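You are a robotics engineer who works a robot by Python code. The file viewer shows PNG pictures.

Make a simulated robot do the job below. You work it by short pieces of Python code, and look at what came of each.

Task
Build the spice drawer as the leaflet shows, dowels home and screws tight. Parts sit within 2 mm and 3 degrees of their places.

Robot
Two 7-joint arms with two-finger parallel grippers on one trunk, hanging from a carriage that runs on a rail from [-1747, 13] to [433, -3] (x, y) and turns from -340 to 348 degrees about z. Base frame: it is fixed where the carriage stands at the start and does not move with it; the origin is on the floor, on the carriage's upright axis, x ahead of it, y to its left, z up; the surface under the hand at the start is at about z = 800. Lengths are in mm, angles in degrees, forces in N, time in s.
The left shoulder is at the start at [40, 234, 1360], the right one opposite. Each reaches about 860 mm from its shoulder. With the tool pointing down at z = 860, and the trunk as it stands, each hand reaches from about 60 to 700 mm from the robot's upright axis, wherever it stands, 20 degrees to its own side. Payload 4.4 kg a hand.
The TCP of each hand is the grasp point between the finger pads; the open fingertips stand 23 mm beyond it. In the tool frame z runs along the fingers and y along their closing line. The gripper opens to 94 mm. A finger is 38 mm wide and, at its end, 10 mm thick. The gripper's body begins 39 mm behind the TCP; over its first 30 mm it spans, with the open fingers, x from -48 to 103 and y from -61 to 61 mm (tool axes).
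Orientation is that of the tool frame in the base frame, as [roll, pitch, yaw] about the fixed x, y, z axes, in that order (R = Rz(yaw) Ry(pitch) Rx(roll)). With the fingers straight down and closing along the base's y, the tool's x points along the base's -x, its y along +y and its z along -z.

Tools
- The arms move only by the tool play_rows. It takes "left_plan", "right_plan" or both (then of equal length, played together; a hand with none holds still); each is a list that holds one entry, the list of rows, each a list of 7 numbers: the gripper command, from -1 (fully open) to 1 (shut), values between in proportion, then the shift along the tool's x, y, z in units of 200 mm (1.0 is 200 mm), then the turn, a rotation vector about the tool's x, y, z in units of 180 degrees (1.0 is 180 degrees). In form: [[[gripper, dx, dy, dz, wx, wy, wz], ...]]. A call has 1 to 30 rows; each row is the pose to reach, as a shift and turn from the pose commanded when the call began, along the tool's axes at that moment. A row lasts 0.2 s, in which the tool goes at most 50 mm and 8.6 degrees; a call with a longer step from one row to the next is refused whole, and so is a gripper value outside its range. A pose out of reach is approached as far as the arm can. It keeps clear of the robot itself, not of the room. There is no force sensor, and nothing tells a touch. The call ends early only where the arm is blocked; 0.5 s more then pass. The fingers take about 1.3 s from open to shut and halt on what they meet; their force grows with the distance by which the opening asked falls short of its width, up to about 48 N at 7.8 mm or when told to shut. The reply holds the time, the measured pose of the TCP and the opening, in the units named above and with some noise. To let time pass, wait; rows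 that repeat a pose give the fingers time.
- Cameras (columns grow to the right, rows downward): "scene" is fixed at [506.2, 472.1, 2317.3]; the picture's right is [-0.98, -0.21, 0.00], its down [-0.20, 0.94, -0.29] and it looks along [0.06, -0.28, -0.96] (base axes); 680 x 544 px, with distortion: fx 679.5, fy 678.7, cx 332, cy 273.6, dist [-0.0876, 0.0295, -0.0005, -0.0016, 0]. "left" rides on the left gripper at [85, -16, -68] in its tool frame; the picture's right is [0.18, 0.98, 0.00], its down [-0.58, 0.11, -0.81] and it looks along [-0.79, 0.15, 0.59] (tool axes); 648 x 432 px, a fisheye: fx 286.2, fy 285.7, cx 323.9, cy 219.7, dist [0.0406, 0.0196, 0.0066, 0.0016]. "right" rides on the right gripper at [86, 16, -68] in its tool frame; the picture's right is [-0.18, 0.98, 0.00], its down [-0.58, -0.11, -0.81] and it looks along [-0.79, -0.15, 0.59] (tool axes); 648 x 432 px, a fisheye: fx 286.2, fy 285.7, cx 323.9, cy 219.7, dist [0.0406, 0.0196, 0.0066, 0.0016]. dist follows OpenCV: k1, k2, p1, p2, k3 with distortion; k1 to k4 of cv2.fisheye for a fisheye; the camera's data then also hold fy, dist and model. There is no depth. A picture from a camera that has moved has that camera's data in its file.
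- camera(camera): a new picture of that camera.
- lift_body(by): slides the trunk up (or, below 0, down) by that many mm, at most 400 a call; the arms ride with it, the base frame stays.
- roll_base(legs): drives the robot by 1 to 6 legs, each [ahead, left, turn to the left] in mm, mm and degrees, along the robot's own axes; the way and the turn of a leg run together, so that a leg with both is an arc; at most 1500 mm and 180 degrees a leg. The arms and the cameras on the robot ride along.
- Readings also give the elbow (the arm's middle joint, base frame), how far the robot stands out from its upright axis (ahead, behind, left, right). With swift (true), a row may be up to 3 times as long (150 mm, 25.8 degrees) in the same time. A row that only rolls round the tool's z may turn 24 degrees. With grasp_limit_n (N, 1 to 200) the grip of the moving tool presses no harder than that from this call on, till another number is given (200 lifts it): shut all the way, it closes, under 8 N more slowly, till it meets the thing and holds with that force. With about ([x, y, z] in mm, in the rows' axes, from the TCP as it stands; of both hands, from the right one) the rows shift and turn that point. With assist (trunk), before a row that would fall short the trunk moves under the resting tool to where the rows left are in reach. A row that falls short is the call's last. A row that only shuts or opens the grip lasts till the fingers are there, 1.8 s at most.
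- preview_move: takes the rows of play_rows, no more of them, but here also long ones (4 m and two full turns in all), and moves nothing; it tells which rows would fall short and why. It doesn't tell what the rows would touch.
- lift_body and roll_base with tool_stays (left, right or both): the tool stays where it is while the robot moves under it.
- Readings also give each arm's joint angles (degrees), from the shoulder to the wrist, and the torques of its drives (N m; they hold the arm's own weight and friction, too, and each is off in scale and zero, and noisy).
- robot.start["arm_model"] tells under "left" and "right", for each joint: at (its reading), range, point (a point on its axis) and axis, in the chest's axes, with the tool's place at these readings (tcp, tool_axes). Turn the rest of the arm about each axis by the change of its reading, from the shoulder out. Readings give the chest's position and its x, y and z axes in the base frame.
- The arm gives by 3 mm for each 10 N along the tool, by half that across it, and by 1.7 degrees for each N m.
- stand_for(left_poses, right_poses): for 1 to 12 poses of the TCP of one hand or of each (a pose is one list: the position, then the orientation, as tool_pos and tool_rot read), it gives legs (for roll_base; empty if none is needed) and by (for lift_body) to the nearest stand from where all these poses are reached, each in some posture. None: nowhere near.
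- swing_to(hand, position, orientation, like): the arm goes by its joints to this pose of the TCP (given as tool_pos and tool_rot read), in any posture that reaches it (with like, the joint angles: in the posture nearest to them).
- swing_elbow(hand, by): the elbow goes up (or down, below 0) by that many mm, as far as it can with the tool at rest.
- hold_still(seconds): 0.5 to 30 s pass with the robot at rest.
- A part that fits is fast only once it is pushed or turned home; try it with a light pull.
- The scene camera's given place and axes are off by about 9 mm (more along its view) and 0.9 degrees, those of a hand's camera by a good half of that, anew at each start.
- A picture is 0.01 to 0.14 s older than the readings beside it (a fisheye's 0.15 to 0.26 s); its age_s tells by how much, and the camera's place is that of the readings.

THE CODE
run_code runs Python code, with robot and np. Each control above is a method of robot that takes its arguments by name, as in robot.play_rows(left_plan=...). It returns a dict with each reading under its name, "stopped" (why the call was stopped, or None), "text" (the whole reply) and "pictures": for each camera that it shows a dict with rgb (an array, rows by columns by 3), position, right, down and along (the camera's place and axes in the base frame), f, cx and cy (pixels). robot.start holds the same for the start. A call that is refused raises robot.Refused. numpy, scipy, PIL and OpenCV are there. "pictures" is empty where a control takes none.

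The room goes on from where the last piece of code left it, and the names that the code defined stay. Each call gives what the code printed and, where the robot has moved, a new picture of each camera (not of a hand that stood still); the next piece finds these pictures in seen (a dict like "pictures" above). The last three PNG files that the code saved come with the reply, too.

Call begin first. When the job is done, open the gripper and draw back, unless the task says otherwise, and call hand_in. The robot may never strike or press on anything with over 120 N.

Request:
begin()

```text
The code runs in /workdir/runs/start0.
time: 0.0
left_tool_pos: [474.4, 368.0, 1131.0]
left_tool_rot: [-180.0, 0.1, 179.9]
left_opening: 93.9
left_joint angles: [35.9, 50.6, -26.3, 108.8, 63.6, -113.6, 34.3]
left_joint torques: [14.26, 9.86, 8.85, 4.09, -0.22, -0.22, 0.23]
left_elbow: [211.6, 514.2, 1175.8]
right_tool_pos: [591.1, -111.3, 1154.5]
right_tool_rot: [-180.0, 0.0, 179.9]
right_opening: 94.1
right_joint angles: [60.0, 16.2, -47.1, 83.1, 53.7, -115.2, 47.3]
right_joint torques: [18.94, -2.23, 5.62, 4.22, 0.2, -0.19, -0.38]
right_elbow: [368.2, -316.1, 1194.4]
trunk travel left (down, up): [-497.0, 273.0]
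robot x, y, heading: [0.3, -1.3, 0.4]
stands out: [647.0, 94.0, 599.0, 399.0]
chest position: [0.8, -1.0, 1360.3]
chest axes: [[1.0, 0.0, 0.0], [0.0, 1.0, 0.0], [0.0, 0.0, 1.0]]
at 0 s; pictures: scene, right, left
```

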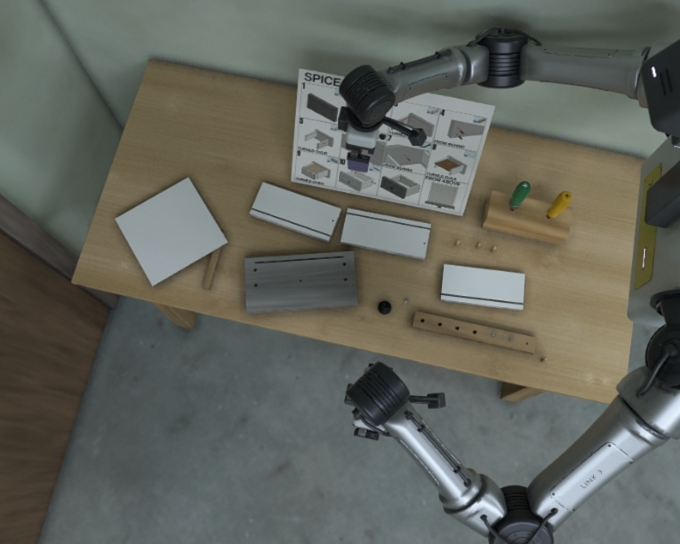

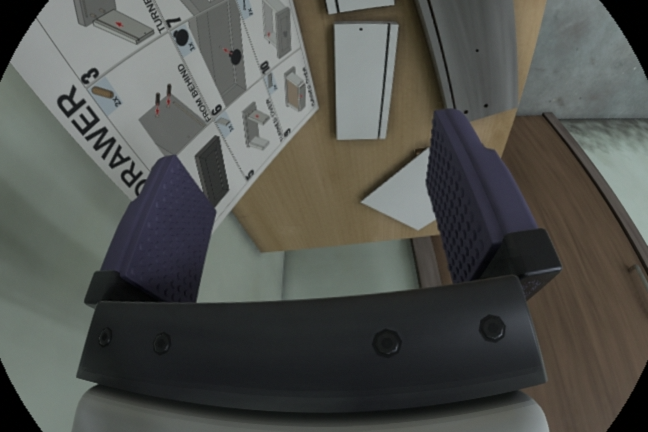

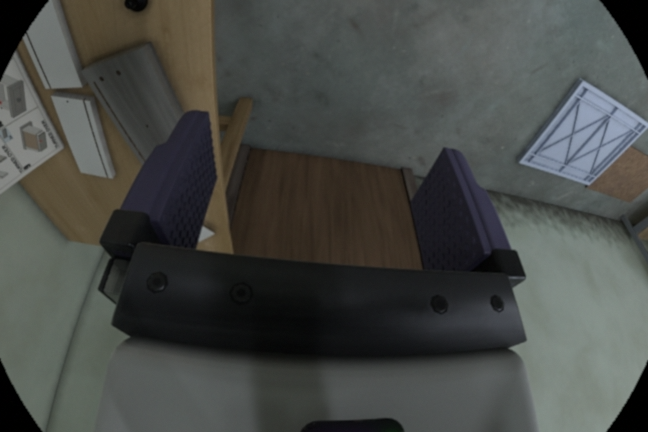

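```python
import pprint, time
s=robot.start
for k,v in s.items():
    if k!='pictures': print(k, ':', v)
for k,v in s['pictures'].items():
    print(k,{a:b for a,b in v.items() if a!='rgb'})
import os; print(os.listdir('.'))
print([m for m in dir(robot) if not m.startswith('_')])
from PIL import Image
im=Image.fromarray(s['pictures']['scene']['rgb'])
im.crop((60,50,640,400)).resize((1740,1050),Image.LANCZOS).save('a.png')
```

```text
stopped : None
text : time: 0.0
left_tool_pos: [474.4, 368.0, 1131.0]
left_tool_rot: [-180.0, 0.1, 179.9]
left_opening: 93.9
left_joint angles: [35.9, 50.6, -26.3, 108.8, 63.6, -113.6, 34.3]
left_joint torques: [14.26, 9.86, 8.85, 4.09, -0.22, -0.22, 0.23]
left_elbow: [211.6, 514.2, 1175.8]
right_tool_pos: [591.1, -111.3, 1154.5]
right_tool_rot: [-180.0, 0.0, 179.9]
right_opening: 94.1
right_joint angles: [60.0, 16.2, -47.1, 83.1, 53.7, -115.2, 47.3]
right_joint torques: [18.94, -2.23, 5.62, 4.22, 0.2, -0.19, -0.38]
right_elbow: [368.2, -316.1, 1194.4]
trunk travel left (down, up): [-497.0, 273.0]
robot x, y, heading: [0.3, -1.3, 0.4]
stands out: [647.0, 94.0, 599.0, 399.0]
chest position: [0.8, -1.0, 1360.3]
chest axes: [[1.0, 0.0, 0.0], [0.0, 1.0, 0.0], [0.0, 0.0, 1.0]]
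time : 0.0
left_tool_pos : [474.4, 368.0, 1131.0]
left_tool_rot : [-180.0, 0.1, 179.9]
left_opening : 93.9
left_joint angles : [35.9, 50.6, -26.3, 108.8, 63.6, -113.6, 34.3]
left_joint torques : [14.26, 9.86, 8.85, 4.09, -0.22, -0.22, 0.23]
left_elbow : [211.6, 514.2, 1175.8]
right_tool_pos : [591.1, -111.3, 1154.5]
right_tool_rot : [-180.0, 0.0, 179.9]
right_opening : 94.1
right_joint angles : [60.0, 16.2, -47.1, 83.1, 53.7, -115.2, 47.3]
right_joint torques : [18.94, -2.23, 5.62, 4.22, 0.2, -0.19, -0.38]
right_elbow : [368.2, -316.1, 1194.4]
trunk travel left (down, up) : [-497.0, 273.0]
robot x, y, heading : [0.3, -1.3, 0.4]
stands out : [647.0, 94.0, 599.0, 399.0]
chest position : [0.8, -1.0, 1360.3]
chest axes : [[1.0, 0.0, 0.0], [0.0, 1.0, 0.0], [0.0, 0.0, 1.0]]
arm_model : {'left': {'at': [35.86, 50.58, -26.32, 108.83, 63.62, -113.62, 34.28], 'range': [[-66.0, 170.0], [-23.0, 147.0], [-147.0, 147.0], [2.0, 144.0], [-164.0, 164.0], [-115.0, 115.0], [-172.0, 172.0]], 'point': [[40.0, 161.4, 0.0], [40.0, 234.4, 0.0], [81.8, 321.1, -57.8], [208.3, 514.8, -185.0], [307.6, 481.1, -156.0], [475.2, 366.9, -67.4], [475.2, 366.9, -122.4]], 'axis': [[0.0, -1.0, 0.0], [0.8105, 0.0, 0.5857], [-0.372, -0.7725, 0.5147], [0.0462, -0.5692, -0.8209], [-0.7574, 0.5158, -0.4003], [-0.563, -0.8265, 0.0001], [0.0003, 0.0, 1.0]], 'slides': [False, False, False, False, False, False, False], 'tcp': [475.1, 367.0, -229.4], 'tool_axes': [[-1.0, -0.0003, 0.0003], [-0.0003, 1.0, 0.0], [-0.0003, 0.0, -1.0]]}, 'right': {'at': [59.97, 16.16, -47.13, 83.06, 53.65, -115.16, 47.29], 'range': [[-66.0, 170.0], [-23.0, 147.0], [-147.0, 147.0], [2.0, 144.0], [-164.0, 164.0], [-115.0, 115.0], [-172.0, 172.0]], 'point': [[40.0, -161.4, 0.0], [40.0, -234.3, 0.0], [133.4, -265.6, -54.0], [367.6, -316.5, -164.8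], [455.4, -258.5, -137.2], [591.2, -111.3, -43.1], [591.2, -111.3, -98.1]], 'axis': [[0.0, -1.0, 0.0], [-0.5005, 0.0, -0.8658], [0.8316, -0.2782, -0.4807], [0.2029, -0.6534, 0.7293], [0.6137, 0.6652, 0.4252], [0.7348, -0.6783, 0.0005], [0.0004, -0.0003, -1.0]], 'slides': [False, False, False, False, False, False, False], 'tcp': [591.3, -111.4, -205.1], 'tool_axes': [[-1.0, 0.0, -0.0004], [0.0, 1.0, -0.0003], [0.0004, -0.0003, -1.0]]}}
scene {'position': array([ 506.2,  472.1, 2317.3]), 'right': array([-0.9776, -0.2105,  0.    ]), 'down': array([-0.2017,  0.9368, -0.2858]), 'along': array([ 0.0601, -0.2794, -0.9583]), 'f': 679.5, 'cx': 332.0, 'cy': 273.6, 'fy': 678.7, 'dist': array([-0.0876,  0.0295, -0.0005, -0.0016,  0.    ]), 'model': 'radial', 'age_s': 0.093}
right {'position': array([ 505. ,  -95.4, 1223.7]), 'right': array([1.842e-01, 9.829e-01, 3.000e-04]), 'down': array([ 0.5803, -0.109 ,  0.807 ]), 'along': array([ 0.7932, -0.1485, -0.5905]), 'f': 286.2, 'cx': 323.9, 'cy': 219.7, 'fy': 285.7, 'dist': array([0.0406, 0.0196, 0.0066, 0.0016]), 'model': 'fisheye', 'age_s': 0.171}
left {'position': array([ 390.6,  351. , 1200.8]), 'right': array([-1.832e-01,  9.830e-01, -5.000e-04]), 'down': array([0.5816, 0.1089, 0.8061]), 'along': array([ 0.7926,  0.1474, -0.5917]), 'f': 286.2, 'cx': 323.9, 'cy': 219.7, 'fy': 285.7, 'dist': array([0.0406, 0.0196, 0.0066, 0.0016]), 'model': 'fisheye', 'age_s': 0.236}
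['now.json', '.link', '.new', '.mark', '.shown', 'printed.txt', 'pics']
['Refused', 'start']
at 0 s; pictures: a.png
```

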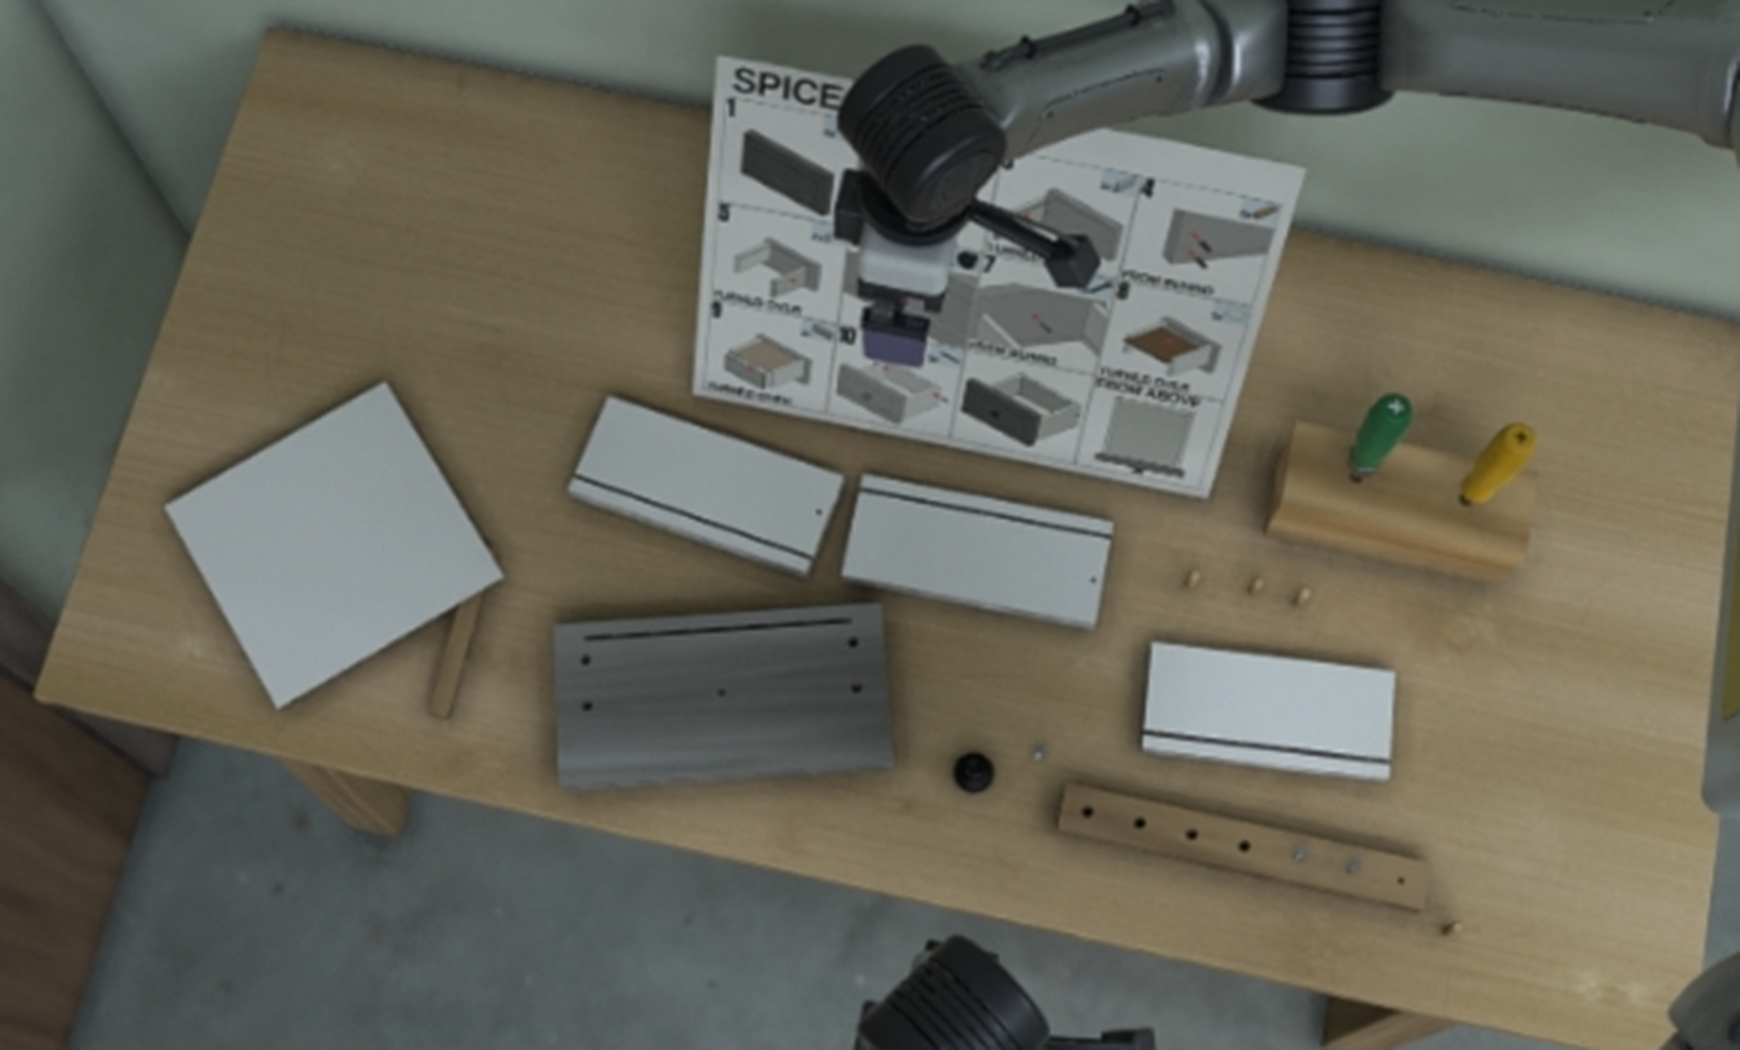

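```python
lib = r'''
import numpy as np, cv2, time, pickle
from PIL import Image, ImageDraw
from scipy.spatial.transform import Rotation as Rot, Slerp
from scipy.optimize import least_squares
np.set_printoptions(precision=2, suppress=True, linewidth=160)
A=lambda *a: np.array(a[0] if len(a)==1 else a,float)
def unit(v): v=np.array(v,float); return v/np.linalg.norm(v)
def rpy2R(r): return Rot.from_euler('xyz',r,degrees=True).as_matrix()
def R2rpy(R): return Rot.from_matrix(R).as_euler('xyz',degrees=True)
def rv(v): return Rot.from_rotvec(np.radians(np.array(v,float))).as_matrix()
def Rx(a): return rv([a,0,0])
def Ry(a): return rv([0,a,0])
def Rz(a): return rv([0,0,a])
def camR(p): 
    M=np.array([p['right'],p['down'],p['along']]).T
    u,s,vt=np.linalg.svd(M); return u@vt
def camK(p): return np.array([[p['f'],0,p['cx']],[0,p.get('fy',p['f']),p['cy']],[0,0,1.]])
def ray_c(p,uv):
    uv=np.array(uv,float).reshape(-1,2)
    if p['model']=='fisheye':
        k=p['dist']; x=(uv[:,0]-p['cx'])/p['f']; y=(uv[:,1]-p['cy'])/p['fy']
        td=np.hypot(x,y); t=td.copy()
        for i in range(20):
            f=t*(1+k[0]*t**2+k[1]*t**4+k[2]*t**6+k[3]*t**8)-td
            d=1+3*k[0]*t**2+5*k[1]*t**4+7*k[2]*t**6+9*k[3]*t**8
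            t-=f/d
        s=np.sin(t)/np.maximum(td,1e-9)
        return np.c_[x*s,y*s,np.cos(t)]
    n=cv2.undistortPoints(uv.reshape(-1,1,2),camK(p),np.array(p['dist'])).reshape(-1,2)
    r=np.c_[n,np.ones(len(n))]; return r/np.linalg.norm(r,axis=1)[:,None]
def rays(p,uv): return ray_c(p,uv)@camR(p).T
def proj_c(p,C):
    C=np.array(C,float).reshape(-1,3)
    k=p['dist']
    if p['model']=='fisheye':
        r=np.hypot(C[:,0],C[:,1]); t=np.arctan2(r,C[:,2])
        td=t*(1+k[0]*t**2+k[1]*t**4+k[2]*t**6+k[3]*t**8); s=td/np.maximum(r,1e-9)
        return np.c_[p['cx']+p['f']*C[:,0]*s,p['cy']+p['fy']*C[:,1]*s]
    x=C[:,0]/C[:,2]; y=C[:,1]/C[:,2]; r2=x*x+y*y; q=1+k[0]*r2+k[1]*r2**2+k[4]*r2**3
    xd=x*q+2*k[2]*x*y+k[3]*(r2+2*x*x); yd=y*q+k[2]*(r2+2*y*y)+2*k[3]*x*y
    return np.c_[p['cx']+p['f']*xd,p['cy']+p['fy']*yd]
def proj(p,P): return proj_c(p,(np.array(P,float).reshape(-1,3)-p['position'])@camR(p))
def onz(p,uv,z):
    d=rays(p,uv); t=(z-p['position'][2])/d[:,2]; return p['position']+d*t[:,None]
def onplane(p,uv,P0,n):
    d=rays(p,uv); n=np.array(n,float); t=((np.array(P0)-p['position'])@n)/(d@n); return p['position']+d*t[:,None]
def triang(obs):
    M=np.zeros((3,3)); b=np.zeros(3)
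    for p,uv in obs:
        d=rays(p,uv)[0]; Q=np.eye(3)-np.outer(d,d); M+=Q; b+=Q@p['position']
    X=np.linalg.solve(M,b)
    return X,[ (proj(p,X)[0]-np.array(uv)).round(1).tolist() for p,uv in obs]
def save(a,name): Image.fromarray(np.clip(a,0,255).astype(np.uint8)).save(name)
def crop(p,box,k=4,name=None,gain=1.0,pts=None,grid=True,gamma=1.0,step=None):
    rgb=p['rgb'] if isinstance(p,dict) else p
    x0,y0,x1,y1=[int(round(v)) for v in box]
    a=255*np.clip(rgb.astype(float)*gain/255,0,1)**gamma
    im=Image.fromarray(a.astype(np.uint8)).crop((x0,y0,x1,y1)).resize((int((x1-x0)*k),int((y1-y0)*k)),Image.BICUBIC)
    d=ImageDraw.Draw(im)
    if grid:
        st=step or (10 if k>=5 else 20 if k>=2.5 else 50)
        for x in range((x0//st+1)*st,x1,st):
            X=(x-x0+.5)*k; d.line([X,0,X,7],fill=(255,255,0)); d.text((X-8,8),str(x),fill=(255,255,0))
        for y in range((y0//st+1)*st,y1,st):
            Y=(y-y0+.5)*k; d.line([0,Y,7,Y],fill=(255,255,0)); d.text((9,Y-5),str(y),fill=(255,255,0))
    if pts is not None:
        for u,v in np.array(pts).reshape(-1,2):
            X=(u-x0+.5)*k;Y=(v-y0+.5)*k; d.ellipse([X-1.5,Y-1.5,X+1.5,Y+1.5],fill=(255,0,0))
    if name: im.save(name)
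    return im
def planeview(p,O,ex,ey,w,h,s=2.0,name=None,gain=1.0,grid=0,gamma=1.0,lab0=(0,0),sg=(1,1)):
    # picture of a plane: pixel (i,j) -> O+ex*i/s+ey*j/s
    i,j=np.meshgrid(np.arange(int(w*s))/s,np.arange(int(h*s))/s)
    P=np.array(O)+i[...,None]*np.array(ex)+j[...,None]*np.array(ey)
    uv=proj(p,P.reshape(-1,3)).reshape(i.shape+(2,)).astype(np.float32)
    a=cv2.remap(p['rgb'],uv[...,0],uv[...,1],cv2.INTER_CUBIC)
    a=(255*np.clip(a.astype(float)*gain/255,0,1)**gamma).astype(np.uint8)
    im=Image.fromarray(a)
    if grid:
        d=ImageDraw.Draw(im,'RGBA')
        for ax,L in ((0,w),(1,h)):
            lo,hi=sorted([lab0[ax],lab0[ax]+sg[ax]*L])
            for v in np.arange(np.ceil(lo/grid)*grid,hi,grid):
                X=(v-lab0[ax])*sg[ax]*s
                if ax==0: d.line([X,0,X,h*s],fill=(0,255,255,50)); d.text((X+2,2),'%g'%v,fill=(255,255,0,255))
                else: d.line([0,X,w*s,X],fill=(0,255,255,50)); d.text((2,X+1),'%g'%v,fill=(255,255,0,255))
    if name: im.save(name)
    return im
def topview(p,x0,x1,y0,y1,z,s=2.0,name=None,grid=20,**k):
    # x to the right, y up
    return planeview(p,[x0,y1,z],[1,0,0],[0,-1,0],x1-x0,y1-y0,s,name,grid=grid,lab0=(x0,y1),sg=(1,-1),**k)
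def pinview(p,target,fov=60,size=900,up=(0,0,1),name=None,gain=1.0,gamma=1.0,asp=1.0):
    z=unit(np.array(target)-p['position']); x=unit(np.cross(z,up)); y=np.cross(z,x)
    f=size/2/np.tan(np.radians(fov/2)); H=int(size*asp)
    i,j=np.meshgrid(np.arange(size)-size/2,np.arange(H)-H/2)
    D=i[...,None]*x+j[...,None]*y+f*z
    uv=proj(p,p['position']+D.reshape(-1,3)).reshape(i.shape+(2,)).astype(np.float32)
    a=cv2.remap(p['rgb'],uv[...,0],uv[...,1],cv2.INTER_CUBIC)
    a=(255*np.clip(a.astype(float)*gain/255,0,1)**gamma).astype(np.uint8)
    im=Image.fromarray(a)
    if name: im.save(name)
    return im
def tile(ims,name,cols=None):
    cols=cols or len(ims); w=max(i.size[0] for i in ims); h=max(i.size[1] for i in ims)
    rows=(len(ims)+cols-1)//cols
    o=Image.new('RGB',(w*cols+4*(cols-1),h*rows+4*(rows-1)))
    for n,i in enumerate(ims): o.paste(i,((n%cols)*(w+4),(n//cols)*(h+4)))
    o.save(name); return o
'''
open('lib.py','w').write(lib); exec(lib)
S0=robot.start['pictures']['scene']
topview(S0,100,1350,-450,350,800,1.4,'a.png',grid=50,gain=1.3)
print(onz(S0,[[72,283],[150,60],[640,410],[645,160]],800))
```

```text
[[1192.64  180.72  800.  ]
 [1187.77 -439.57  800.  ]
 [-142.75  197.04  800.  ]
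 [-104.43 -426.67  800.  ]]
at 0 s; pictures: a.png
```

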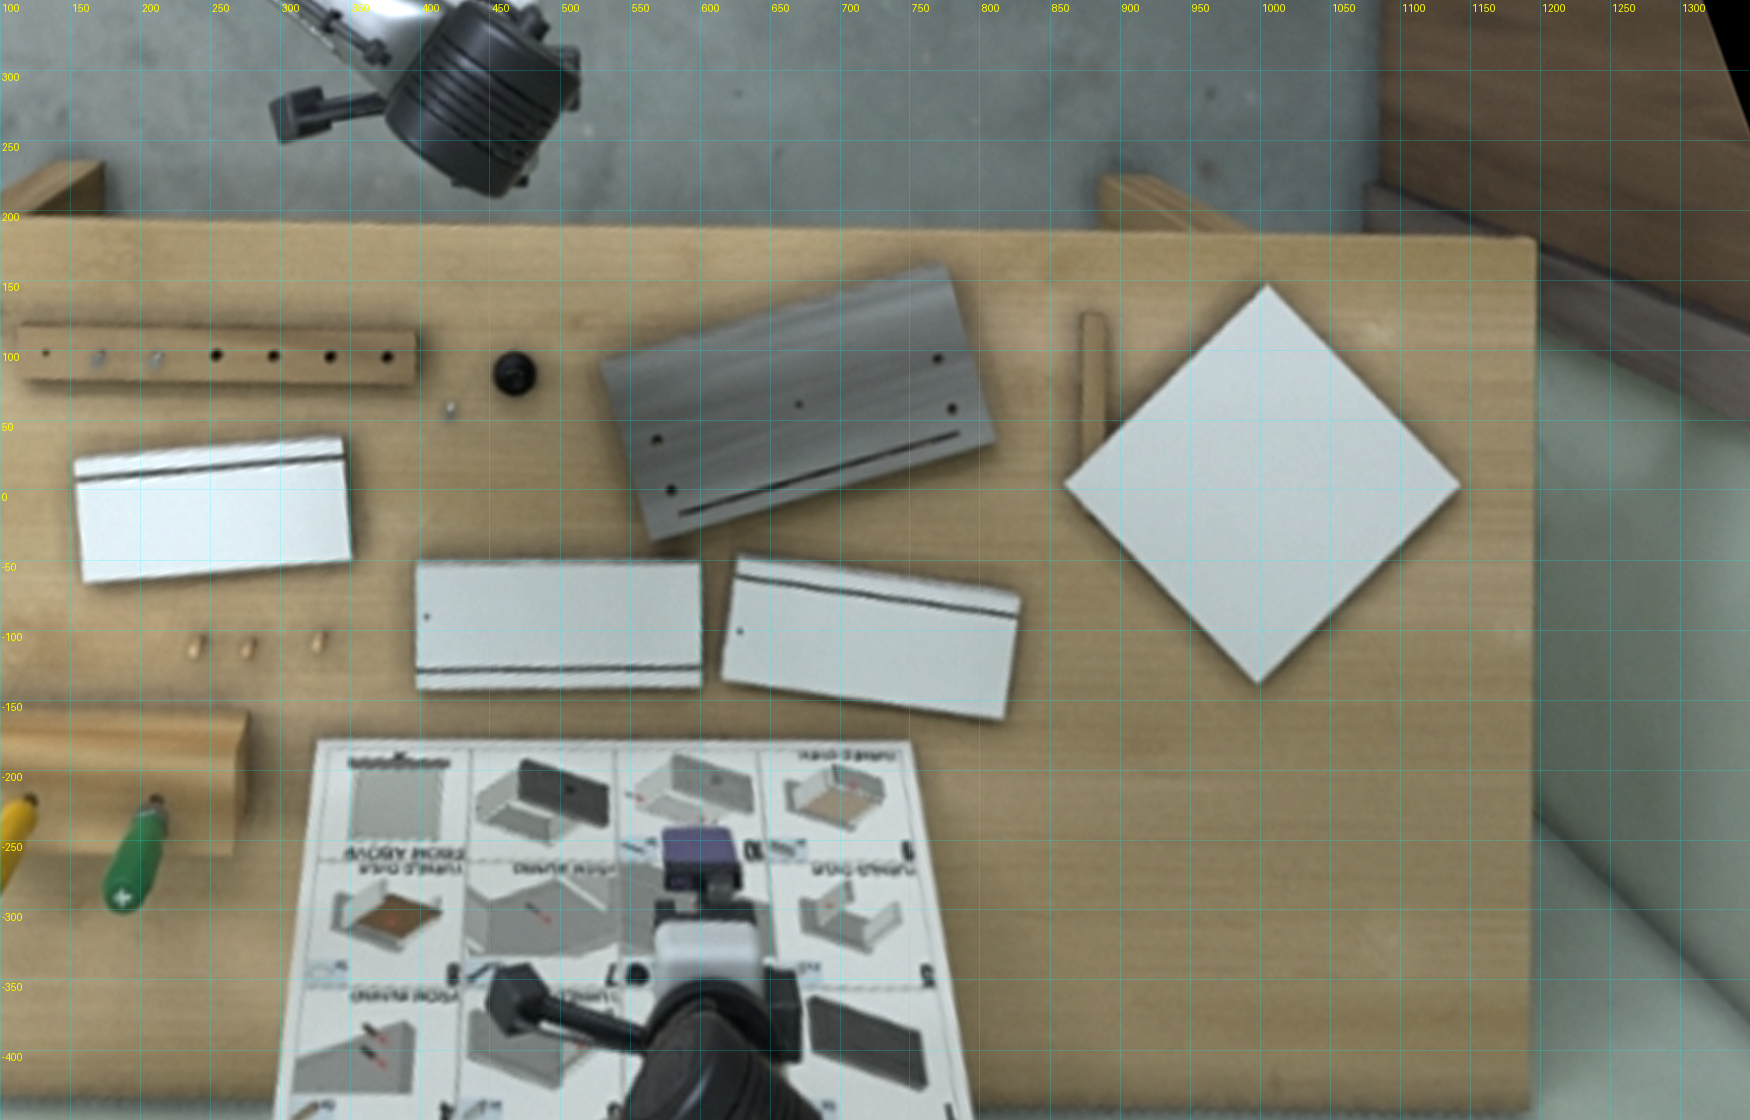

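```python
uv=A([[291.3,181],[463,215],[494.5,106],[299,68.5]])
def f(x):
    cx,cy,yaw,tilt,W,H=x
    ex=Rz(yaw)@A(-1,0,0); up=Rz(yaw)@A(0,-np.cos(np.radians(tilt)),np.sin(np.radians(tilt)))
    O=A(cx,cy,803)
    P=[O,O+W*ex,O+W*ex+H*up,O+H*up]
    return (proj(S0,P)-uv).ravel()
r=least_squares(f,[750,-180,0,40,420,300]); print(r.x,r.fun)
cx,cy,yaw,tilt,W,H=r.x
LO=A(cx,cy,803); Lex=Rz(yaw)@A(-1,0,0); Lup=Rz(yaw)@A(0,-np.cos(np.radians(tilt)),np.sin(np.radians(tilt)))
print(LO+H*Lup)
i1=planeview(S0,LO+H*Lup,Lex,-Lup,W,H,2)
i2=planeview(robot.start['pictures']['right'],LO+H*Lup,Lex,-Lup,W,H,2)
tile([i1,i2],'a.png')
```

```text
[ 748.39 -178.04    0.17   60.54  421.99  298.87] [-0.49 -0.01 -0.6  -0.21  0.6  -0.2   0.36  0.4 ]
[ 748.81 -325.01 1063.23]
at 0 s; pictures: a.png
```

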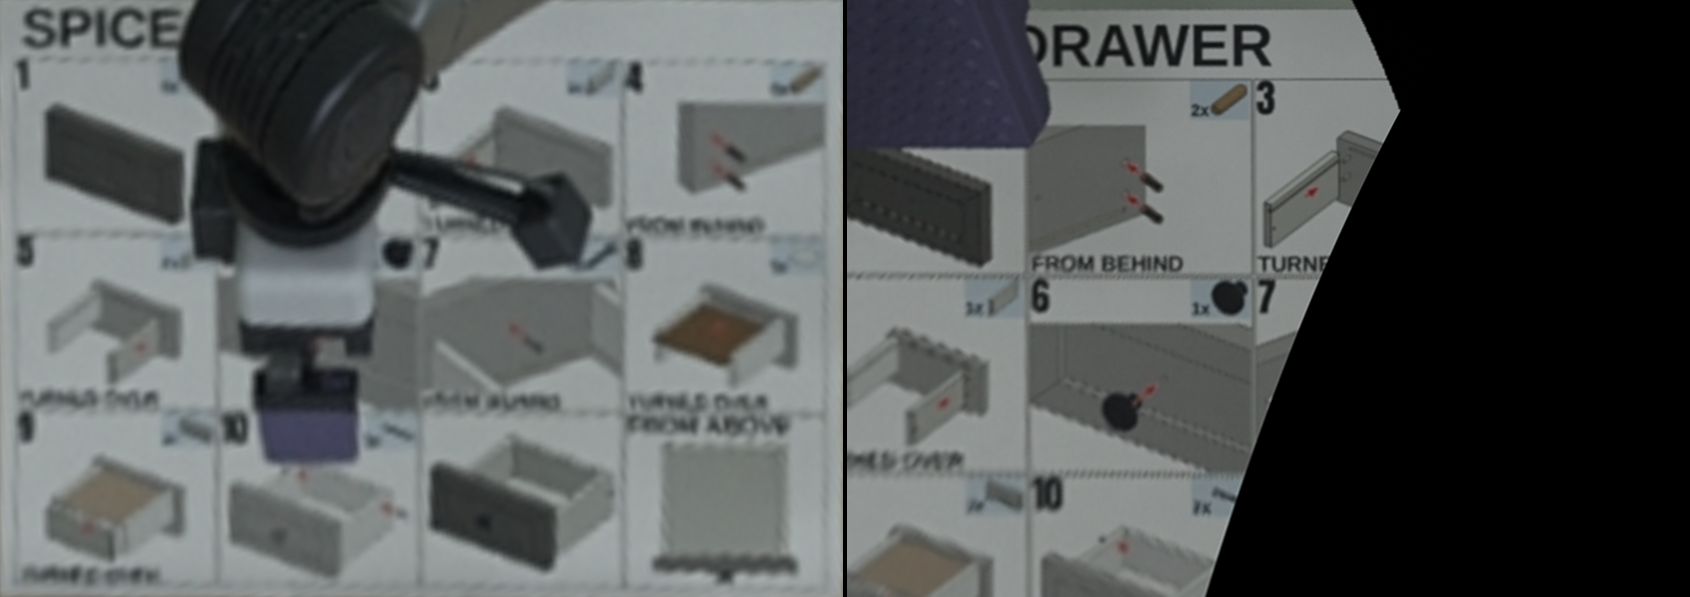

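```python
lib2 = r'''
ST={'last':None,'cmd':{},'grip':{'left':-1.0,'right':-1.0},'pics':[]}
def upd(r):
    ST['last']=r; return r
def meas(h,r=None):
    r=r or ST['last']; return A(r[h+'_tool_pos']), rpy2R(r[h+'_tool_rot'])
def sync(h): ST['cmd'][h]=meas(h)
def cmd(h): return ST['cmd'][h][0].copy(), ST['cmd'][h][1].copy()
def g_of(w): return float(np.clip(1-2*w/94.0,-1,1))
def ang(R): return np.degrees(np.linalg.norm(Rot.from_matrix(R).as_rotvec()))
def interp(p0,R0,p1,R1,step=40,astep=7.5,n=None,about=None):
    d=Rot.from_matrix(R0.T@R1).as_rotvec()
    ab=np.zeros(3) if about is None else A(about)
    a0=p0+R0@ab; a1=p1+R1@ab
    if n is None:
        L=np.linalg.norm(a1-a0)+np.linalg.norm(d)*np.linalg.norm(ab)
        n=int(max(1,np.ceil(L/step),np.ceil(np.degrees(np.linalg.norm(d))/astep)))
    out=[]
    for i in range(1,n+1):
        R=R0@Rot.from_rotvec(d*i/n).as_matrix(); out.append((a0+(a1-a0)*i/n-R@ab,R))
    return out
def torows(h,poses,grips):
    p0,R0=cmd(h); rows=[]
    for (p,R),g in zip(poses,grips):
        rows.append([float(g)]+(R0.T@(p-p0)/200).tolist()+(Rot.from_matrix(R0.T@R).as_rotvec()/np.pi).tolist())
    return rows
def rep(h,r=None):
    r=r or ST['last']; p,R=meas(h,r); pc,Rc=cmd(h)
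    print(h,'t=%.1f'%r['time'],'pos',p,'err',p-pc,'rerr',np.degrees(Rot.from_matrix(R@Rc.T).as_rotvec()),'open',r[h+'_opening'],'q',np.round(r[h+'_joint angles']).astype(int).tolist(), ('STOPPED '+str(r['stopped'])) if r['stopped'] else '')
class Stop(Exception): pass
def play(plans,quiet=False,raise_stop=True,**kw):
    # plans: {hand:(poses,grips)}
    n=max(len(v[0]) for v in plans.values())
    for h in plans:
        P,G=plans[h]; P=list(P); G=list(G) if np.ndim(G) else [G]*len(P)
        while len(P)<n: P.append(P[-1]); G.append(G[-1])
        plans[h]=(P,G)
    for i in range(0,n,30):
        a={h+'_plan':[torows(h,P[i:i+30],G[i:i+30])] for h,(P,G) in plans.items()}
        r=upd(robot.play_rows(**a,**kw))
        for h,(P,G) in plans.items():
            j=min(n,i+30)-1; ST['cmd'][h]=(P[j][0].copy(),P[j][1].copy()); ST['grip'][h]=G[j]
        if r['stopped']:
            for h in plans: rep(h); sync(h)
            print(r['text'][:600])
            if raise_stop: raise Stop(r['stopped'])
            return r
    if not quiet:
        for h in plans: rep(h)
    return r
def path(h,wps,step=40,astep=7.5,about=None):
    p,R=cmd(h); out=[]
    for w in wps:
        p1=p if w[0] is None else A(w[0]); R1=R if w[1] is None else w[1]
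        out+=interp(p,R,p1,R1,step,astep,about=about); p,R=p1,R1
    return out
def go(h,p=None,R=None,g=None,step=40,astep=7.5,about=None,**kw):
    return play({h:(path(h,[(p,R)],step,astep,about),ST['grip'][h] if g is None else g)},**kw)
def gow(h,wps,g=None,step=40,astep=7.5,about=None,**kw):
    return play({h:(path(h,wps,step,astep,about),ST['grip'][h] if g is None else g)},**kw)
def rel(h,d,**kw): return go(h,cmd(h)[0]+A(d),None,**kw)
def grip(h,w=None,g=None,n=2,**kw):
    g=g_of(w) if g is None else g
    return play({h:([cmd(h)]*n,g)},**kw)
def prev(h,wps):
    p,R=cmd(h); P=[]
    for w in wps:
        p=p if w[0] is None else A(w[0]); R=R if w[1] is None else w[1]; P.append((p,R))
    r=robot.preview_move(**{h+'_plan':[torows(h,P,[ST['grip'][h]]*len(P))]}); print(r['text']); return r
def Rzx(z,x):
    z=unit(z); x=A(x); x=unit(x-z*(x@z)); return np.array([x,np.cross(z,x),z]).T
def down(az,tilt=0):
    # fingers down; az = direction (deg) in which the hand camera stands out; tilt>0 swings the fingers away from the camera's side
    x=Rz(az)@A(1,0,0); return Rzx([0,0,-1],x)@Ry(-tilt)
def snap(c):
    r=robot.camera(camera=c); p=dict(r['pictures'][c])
    if c!='scene':
        if c+'_tool_pos' in r: upd(r)
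        p['tool']=meas(c); p['cmd']=cmd(c); p['open']=ST['last'][c+'_opening']; p['q']=ST['last'][c+'_joint angles']
    p['cam']=c; p['id']=len(ST['pics']); ST['pics'].append(p); return p
def swing(h,p,R,like=None):
    a=dict(hand=h,position=[float(v) for v in p],orientation=[float(v) for v in R2rpy(R)])
    if like is not None: a['like']=[float(v) for v in like]
    r=upd(robot.swing_to(**a)); ST['cmd'][h]=(A(p),R.copy()); rep(h)
    if r['stopped']: sync(h); raise Stop(r['stopped'])
    return r
def wait(s=0.5): return upd(robot.hold_still(seconds=s))
'''
open('lib2.py','w').write(lib2); exec(lib2)
upd(robot.start); sync('left'); sync('right')
prev('right',[([560,-60,1120],down(135)),([540,-60,1060],down(90,15))])
r=robot.camera(camera='right'); print(r.keys()); print(r['text'])
```

```text
every row is in reach
dict_keys(['stopped', 'text', 'taken', 'pictures'])
taken
at 0 s; pictures: scene
```

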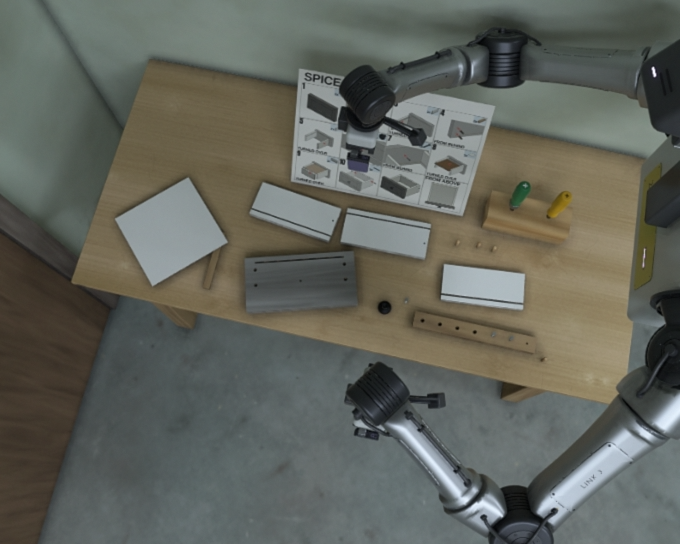

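```python
lib3=r'''
AM=robot.start['arm_model']
def fk_chest(h,q):
    m=AM[h]; T=np.eye(4); pts=[]
    for i in range(7):
        pts.append((T@np.r_[m['point'][i],1])[:3])
        R=rv(unit(m['axis'][i])*(q[i]-m['at'][i])); p=A(m['point'][i])
        M=np.eye(4); M[:3,:3]=R; M[:3,3]=p-R@p; T=T@M
    R0=A(m['tool_axes']).T
    u,s,vt=np.linalg.svd(R0); R0=u@vt
    return (T@np.r_[m['tcp'],1])[:3], T[:3,:3]@R0, np.array(pts)
def chest(r=None):
    r=r or ST['last']; return A(r['chest position']), Rz(r['robot x, y, heading'][2])
def fk(h,q,ch=None):
    c,Rc=ch or chest(); p,R,pts=fk_chest(h,q); return c+Rc@p,Rc@R,c+pts@Rc.T
def ik(h,p,R,q0=None,ch=None,w=0.02,margin=3):
    lo,hi=A(AM[h]['range']).T; lo=lo+margin; hi=hi-margin
    q0=A(ST['last'][h+'_joint angles'] if q0 is None else q0); q0=np.clip(q0,lo+.01,hi-.01)
    def f(q):
        pp,RR,_=fk(h,q,ch); return np.r_[pp-p,np.degrees(Rot.from_matrix(RR@R.T).as_rotvec())*3,w*(q-q0)]
    r=least_squares(f,q0,bounds=(lo,hi),max_nfev=60); return r.x,np.linalg.norm(r.fun[:6])
def lift(by,stay=None):
    c0=chest()[0]
    r=upd(robot.lift_body(by=by,**({'tool_stays':stay} if stay else {})))
    for h in ('left','right'): sync(h)
    print('chest',r['chest position'],r['stopped']); return r
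def roll(legs,stay=None):
    r=upd(robot.roll_base(legs=legs,**({'tool_stays':stay} if stay else {})))
    for h in ('left','right'): sync(h)
    print('robot',r['robot x, y, heading'],'chest',r['chest position'],r['stopped']); return r
def status():
    r=ST['last']
    for h in ('left','right'): rep(h); print('   elbow',r[h+'_elbow'],'tq',r[h+'_joint torques'])
    print('robot',r['robot x, y, heading'],'chest',r['chest position'])
'''
open('lib3.py','w').write(lib3); exec(lib3)
for h in ('left','right'): print(fk(h,ST['last'][h+'_joint angles']))
lift(80)
prev('right',[([400,-280,1220],down(180))])
go('right',[400,-280,1220],down(180))
status()
prev('left',[([560,100,1100],down(135)),([640,-80,1020],down(90,15))])
```

```text
(array([ 473.62,  369.64, 1131.27]), array([[-1.  , -0.01,  0.  ],
       [-0.01,  1.  ,  0.  ],
       [-0.  ,  0.  , -1.  ]]), array([[  39.67,  160.68, 1360.3 ],
       [  39.16,  233.67, 1360.3 ],
       [  80.38,  320.69, 1302.55],
       [ 205.57,  515.34, 1175.51],
       [ 305.11,  482.41, 1204.57],
       [ 473.54,  369.5 , 1293.27],
       [ 473.6 ,  369.52, 1238.27]]))
(array([ 592.85, -108.6 , 1155.71]), array([[-1.  , -0.01,  0.  ],
       [-0.01,  1.  , -0.  ],
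       [-0.  , -0.  , -1.  ]]), array([[  41.93, -162.12, 1360.3 ],
       [  42.43, -235.02, 1360.3 ],
       [ 136.06, -265.74, 1306.36],
       [ 370.64, -315.19, 1195.71],
       [ 458.02, -256.62, 1223.42],
       [ 592.74, -108.54, 1317.71],
       [ 592.74, -108.53, 1262.71]]))
chest [-0.4, 0.2, 1439.4] None
every row is in reach
right t=3.2 pos [ 575.4 -110.9 1235.2] err [175.4 169.1  15.2] rerr [0.1 0.  0.2] open 94.1 q [60, 18, -49, 87, 56, -115, 51] STOPPED stopped in row 3 (right hand): the arm was blocked; the commanded pose is now the measured one
time: 3.2
left_tool_pos: [474.8, 366.5, 1210.1]
left_tool_rot: [-180.0, 0.1, 179.9]
left_opening: 93.9
left_joint angles: [36.0, 50.4, -26.4, 108.8, 63.6, -113.8, 34.4]
left_joint torques: [14.12, 9.34, 9.4, 4.38, -0.24, -0.17, 0.2]
left_elbow: [210.8, 514.0, 1251.2]
right_tool_pos: [575.4, -110.9, 1235.2]
right_tool_rot: [179.9, 0.0, -179.8]
right_opening: 94.1
right_joint angles: [59.6, 17.9, -48.6, 87.3, 56.2, -115.3, 50.6]
right_joint torques: [18.17, -2.73, 6.14, 4.57, 0.31, -0.11, -0.15]
right_elbow: [361.8, -326.0, 1273.7]
right joints allow a turn about the tool's z of: [120.0, -230.0]
Traceback (most recent call last):
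  File "code5", line 41, in <module>
    go('right',[400,-280,1220],down(180))
    ~~^^^^^^^^^^^^^^^^^^^^^^^^^^^^^^^^^^^
Stop: stopped in row 3 (right hand): the arm was blocked; the commanded pose is now the measured one
at 3 s; pictures: scene, right, left
```

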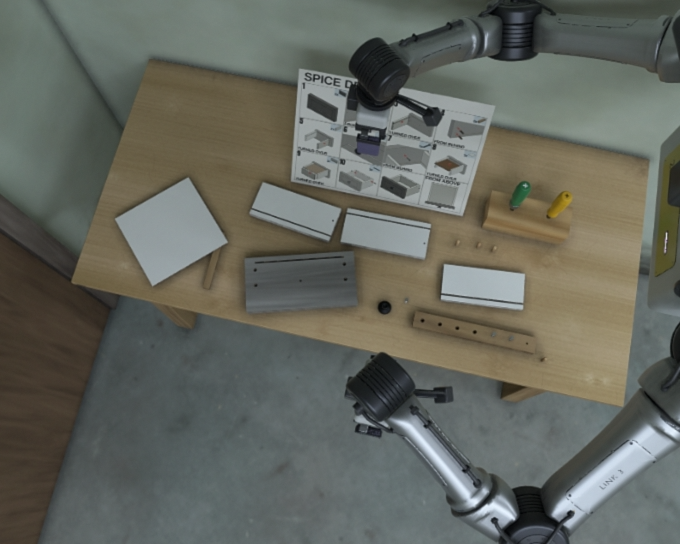

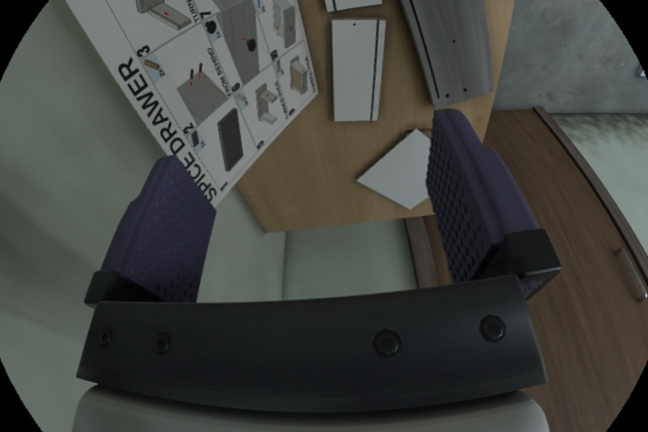

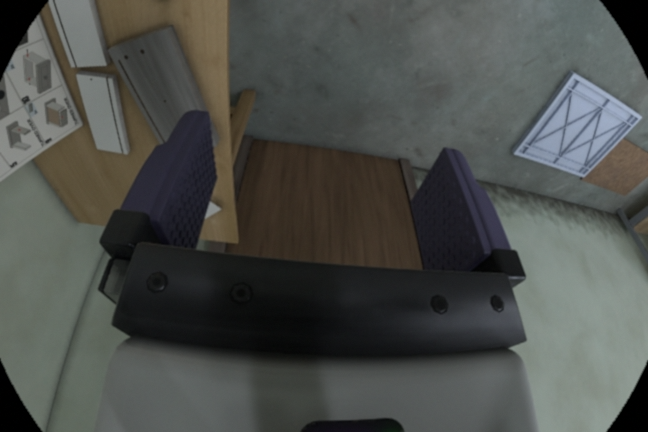

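```python
print(ST['last']['text'])
p=seen['right']
topview(p,400,1300,-600,300,800,1.1,'a.png',grid=50,gain=1.5)
topview(seen['scene'],-300,1300,-600,300,800,1.1,'b.png',grid=50,gain=1.3)
```

```text
time: 3.2
left_tool_pos: [474.8, 366.5, 1210.1]
left_tool_rot: [-180.0, 0.1, 179.9]
left_opening: 93.9
left_joint angles: [36.0, 50.4, -26.4, 108.8, 63.6, -113.8, 34.4]
left_joint torques: [14.12, 9.34, 9.4, 4.38, -0.24, -0.17, 0.2]
left_elbow: [210.8, 514.0, 1251.2]
right_tool_pos: [575.4, -110.9, 1235.2]
right_tool_rot: [179.9, 0.0, -179.8]
right_opening: 94.1
right_joint angles: [59.6, 17.9, -48.6, 87.3, 56.2, -115.3, 50.6]
right_joint torques: [18.17, -2.73, 6.14, 4.57, 0.31, -0.11, -0.15]
right_elbow: [361.8, -326.0, 1273.7]
right joints allow a turn about the tool's z of: [120.0, -230.0]
trunk travel left (down, up): [-576.0, 194.0]
robot x, y, heading: [0.4, -1.3, 0.4]
stands out: [630.0, 94.0, 598.0, 409.0]
chest position: [-0.2, -0.0, 1438.9]
chest axes: [[1.0, -0.0001, 0.0001], [0.0001, 1.0, -0.0002], [-0.0001, 0.0002, 1.0]]
stopped in row 3 (right hand): the arm was blocked; the commanded pose is now the measured one
at 3 s; pictures: a.png, b.png
```

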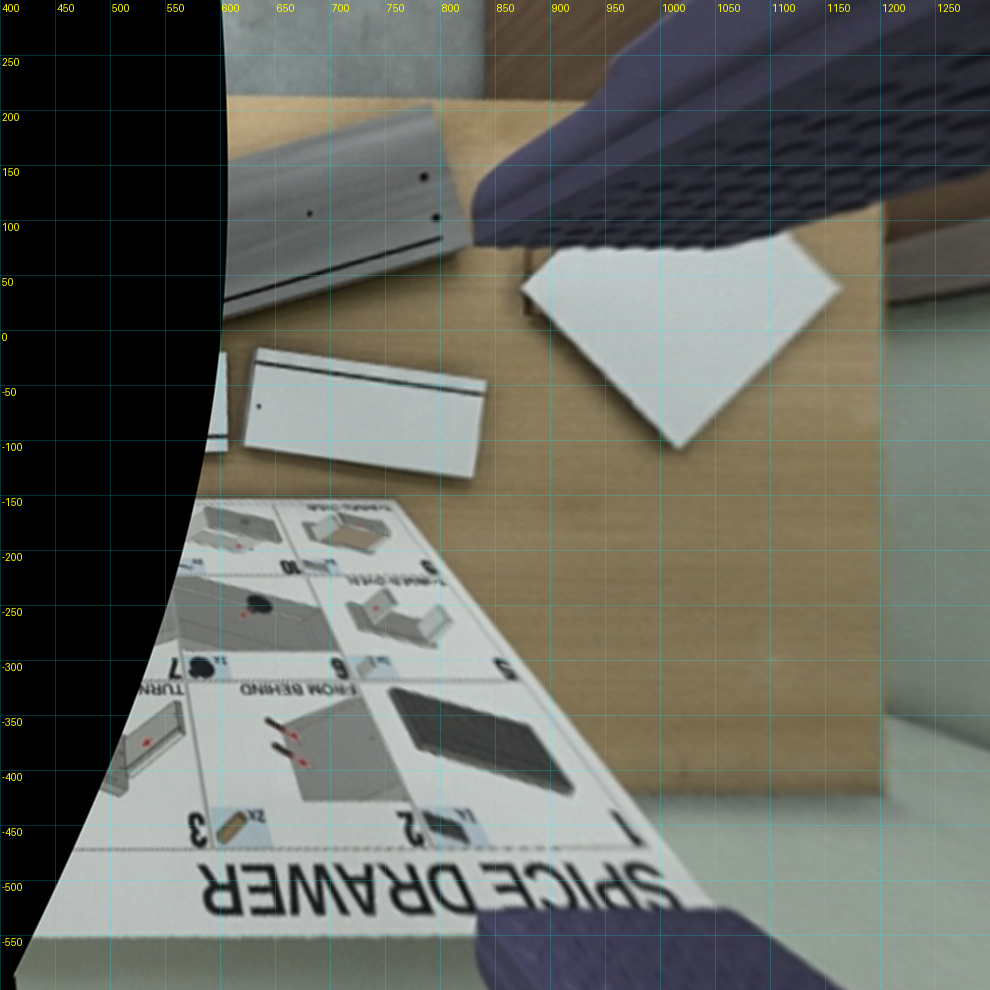

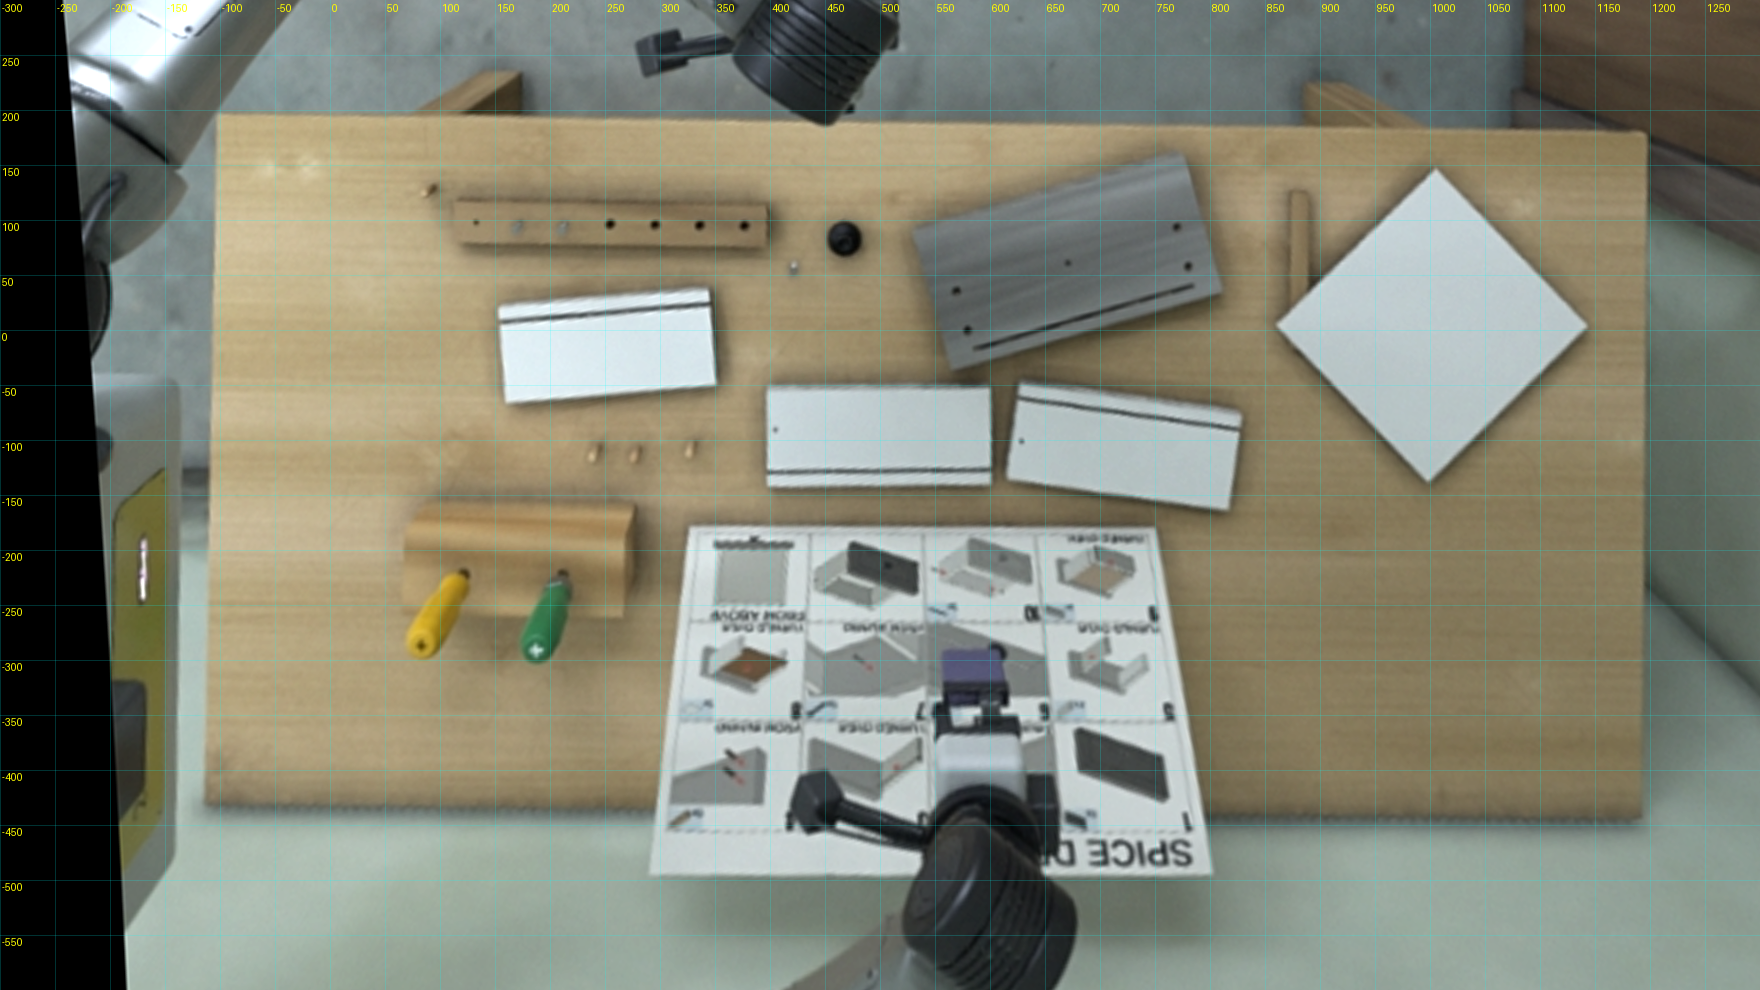

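```python
roll([[0,0,15]]); status()
p,R=cmd('right')
w=p-R[:,2]*162
print('wrist',w)
Rn=Rz(15)@Ry(-40)@Rz(-15)@R
w2=w+A(50,-20,20)
go('right',w2+Rn[:,2]*162,Rn); status()
```

```text
robot [2.1, 0.2, 15.2] chest [-0.6, 0.6, 1438.9] None
left t=4.3 pos [ 362.9  478.1 1209.8] err [0. 0. 0.] rerr [0. 0. 0.] open 93.9 q [36, 50, -26, 109, 64, -114, 34] 
   elbow [66.7, 550.5, 1254.7] tq [14.34, 9.07, 9.08, 4.49, -0.23, -0.2, 0.25]
right t=4.3 pos [ 584.3   44.7 1235.4] err [0. 0. 0.] rerr [0. 0. 0.] open 94.1 q [60, 18, -49, 87, 56, -115, 50] 
   elbow [435.9, -221.3, 1273.0] tq [19.49, -1.63, 6.73, 3.13, 0.11, -0.33, -0.19]
robot [2.1, 0.2, 15.2] chest [-0.6, 0.6, 1438.9]
wrist [ 584.3   44.7 1397.4]
right t=6.0 pos [ 733.3   50.7 1292.6] err [-1.58 -0.95 -0.7 ] rerr [-0.21  0.04  0.05] open 94.1 q [69, 22, -57, 78, 36, -80, 44] 
left t=6.0 pos [ 363.6  476.8 1210.3] err [ 0.7 -1.3  0.5] rerr [ 0.1   0.03 -0.  ] open 93.9 q [36, 50, -26, 109, 64, -114, 34] 
   elbow [68.4, 551.6, 1255.0] tq [14.29, 9.36, 9.49, 4.21, -0.24, -0.16, 0.21]
right t=6.0 pos [ 733.3   50.7 1292.6] err [-1.58 -0.95 -0.7 ] rerr [-0.21  0.04  0.05] open 94.1 q [69, 22, -57, 78, 36, -80, 44] 
   elbow [458.9, -237.7, 1328.6] tq [19.89, -1.86, 6.33, 3.01, -0.42, 0.27, -0.21]
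robot [2.1, 0.3, 15.2] chest [-1.0, 0.2, 1438.6]
at 6 s; pictures: scene, right, left
```

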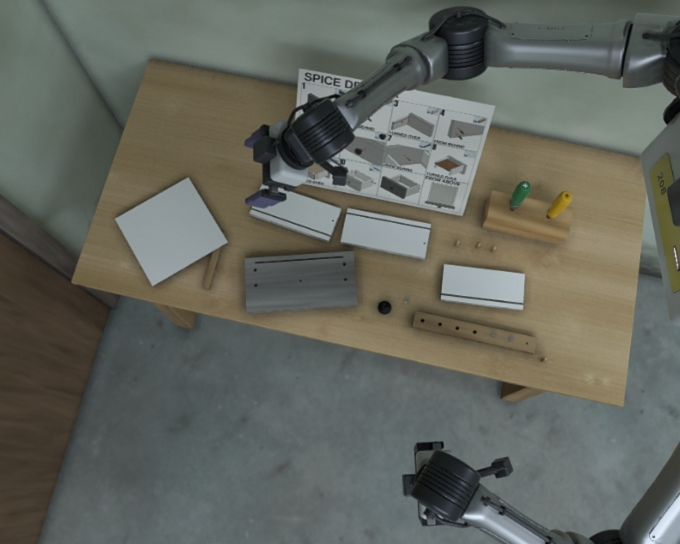

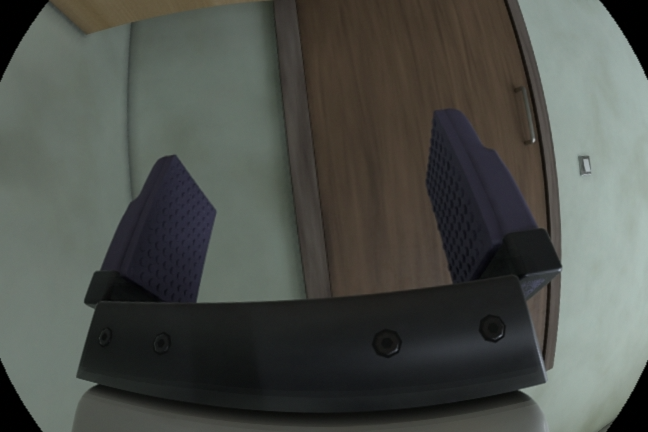

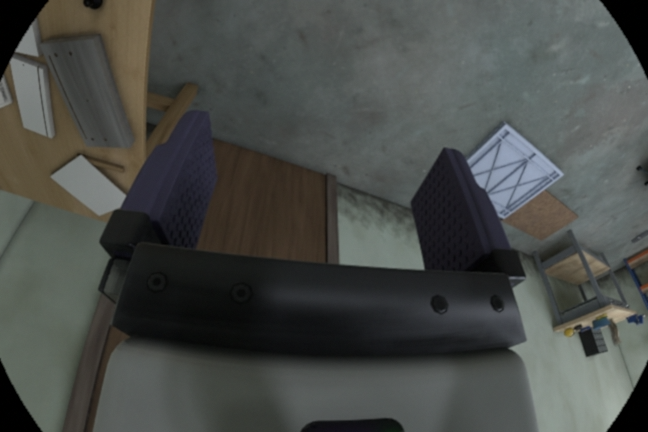

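```python
lib4=r'''
def simq(h,poses,q0=None,ch=None):
    q=A(ST['last'][h+'_joint angles'] if q0 is None else q0); Q=[];E=[];err=[]
    for p,R in poses:
        q,e=ik(h,p,R,q,ch,margin=0.5); Q.append(q); E.append(fk(h,q,ch)[2][3]); err.append(e)
    return np.array(Q),np.array(E),np.array(err)
def elbow(h,by):
    r=upd(robot.swing_elbow(hand=h,by=by)); rep(h); print('  elbow',r[h+'_elbow'],r['stopped']); return r
'''
open('lib4.py','w').write(lib4); exec(lib4)
elbow('right',-90)
p,R=cmd('right'); w=p-R[:,2]*162
Rn=Rz(15)@Ry(-40)@Rz(-15)@R
w2=A(660,-60,1520)
P=path('right',[(w2+Rn[:,2]*162,Rn)])
Q,E,e=simq('right',P); print(Q.round(),E.round(),e.round())
```

```text
right t=7.4 pos [ 734.6   51.6 1292.6] err [-0.28 -0.05 -0.7 ] rerr [0.01 0.11 0.14] open 94.1 q [53, 0, -15, 78, 4, -90, 15] 
  elbow [403.6, -123.1, 1239.8] None
[[ 54.   1. -15.  79.   3. -86.  14.]
 [ 56.   3. -14.  80.   3. -82.  13.]
 [ 57.   4. -13.  81.   3. -77.  12.]
 [ 59.   5. -12.  80.   3. -72.  12.]
 [ 61.   6. -12.  79.   4. -66.  11.]
 [ 63.   7. -11.  77.   4. -59.  10.]] [[ 410. -132. 1245.]
 [ 417. -139. 1253.]
 [ 424. -147. 1262.]
 [ 431. -153. 1273.]
 [ 437. -159. 1285.]
 [ 444. -165. 1298.]] [0. 0. 0. 0. 0. 0.]
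at 7 s; pictures: scene
```

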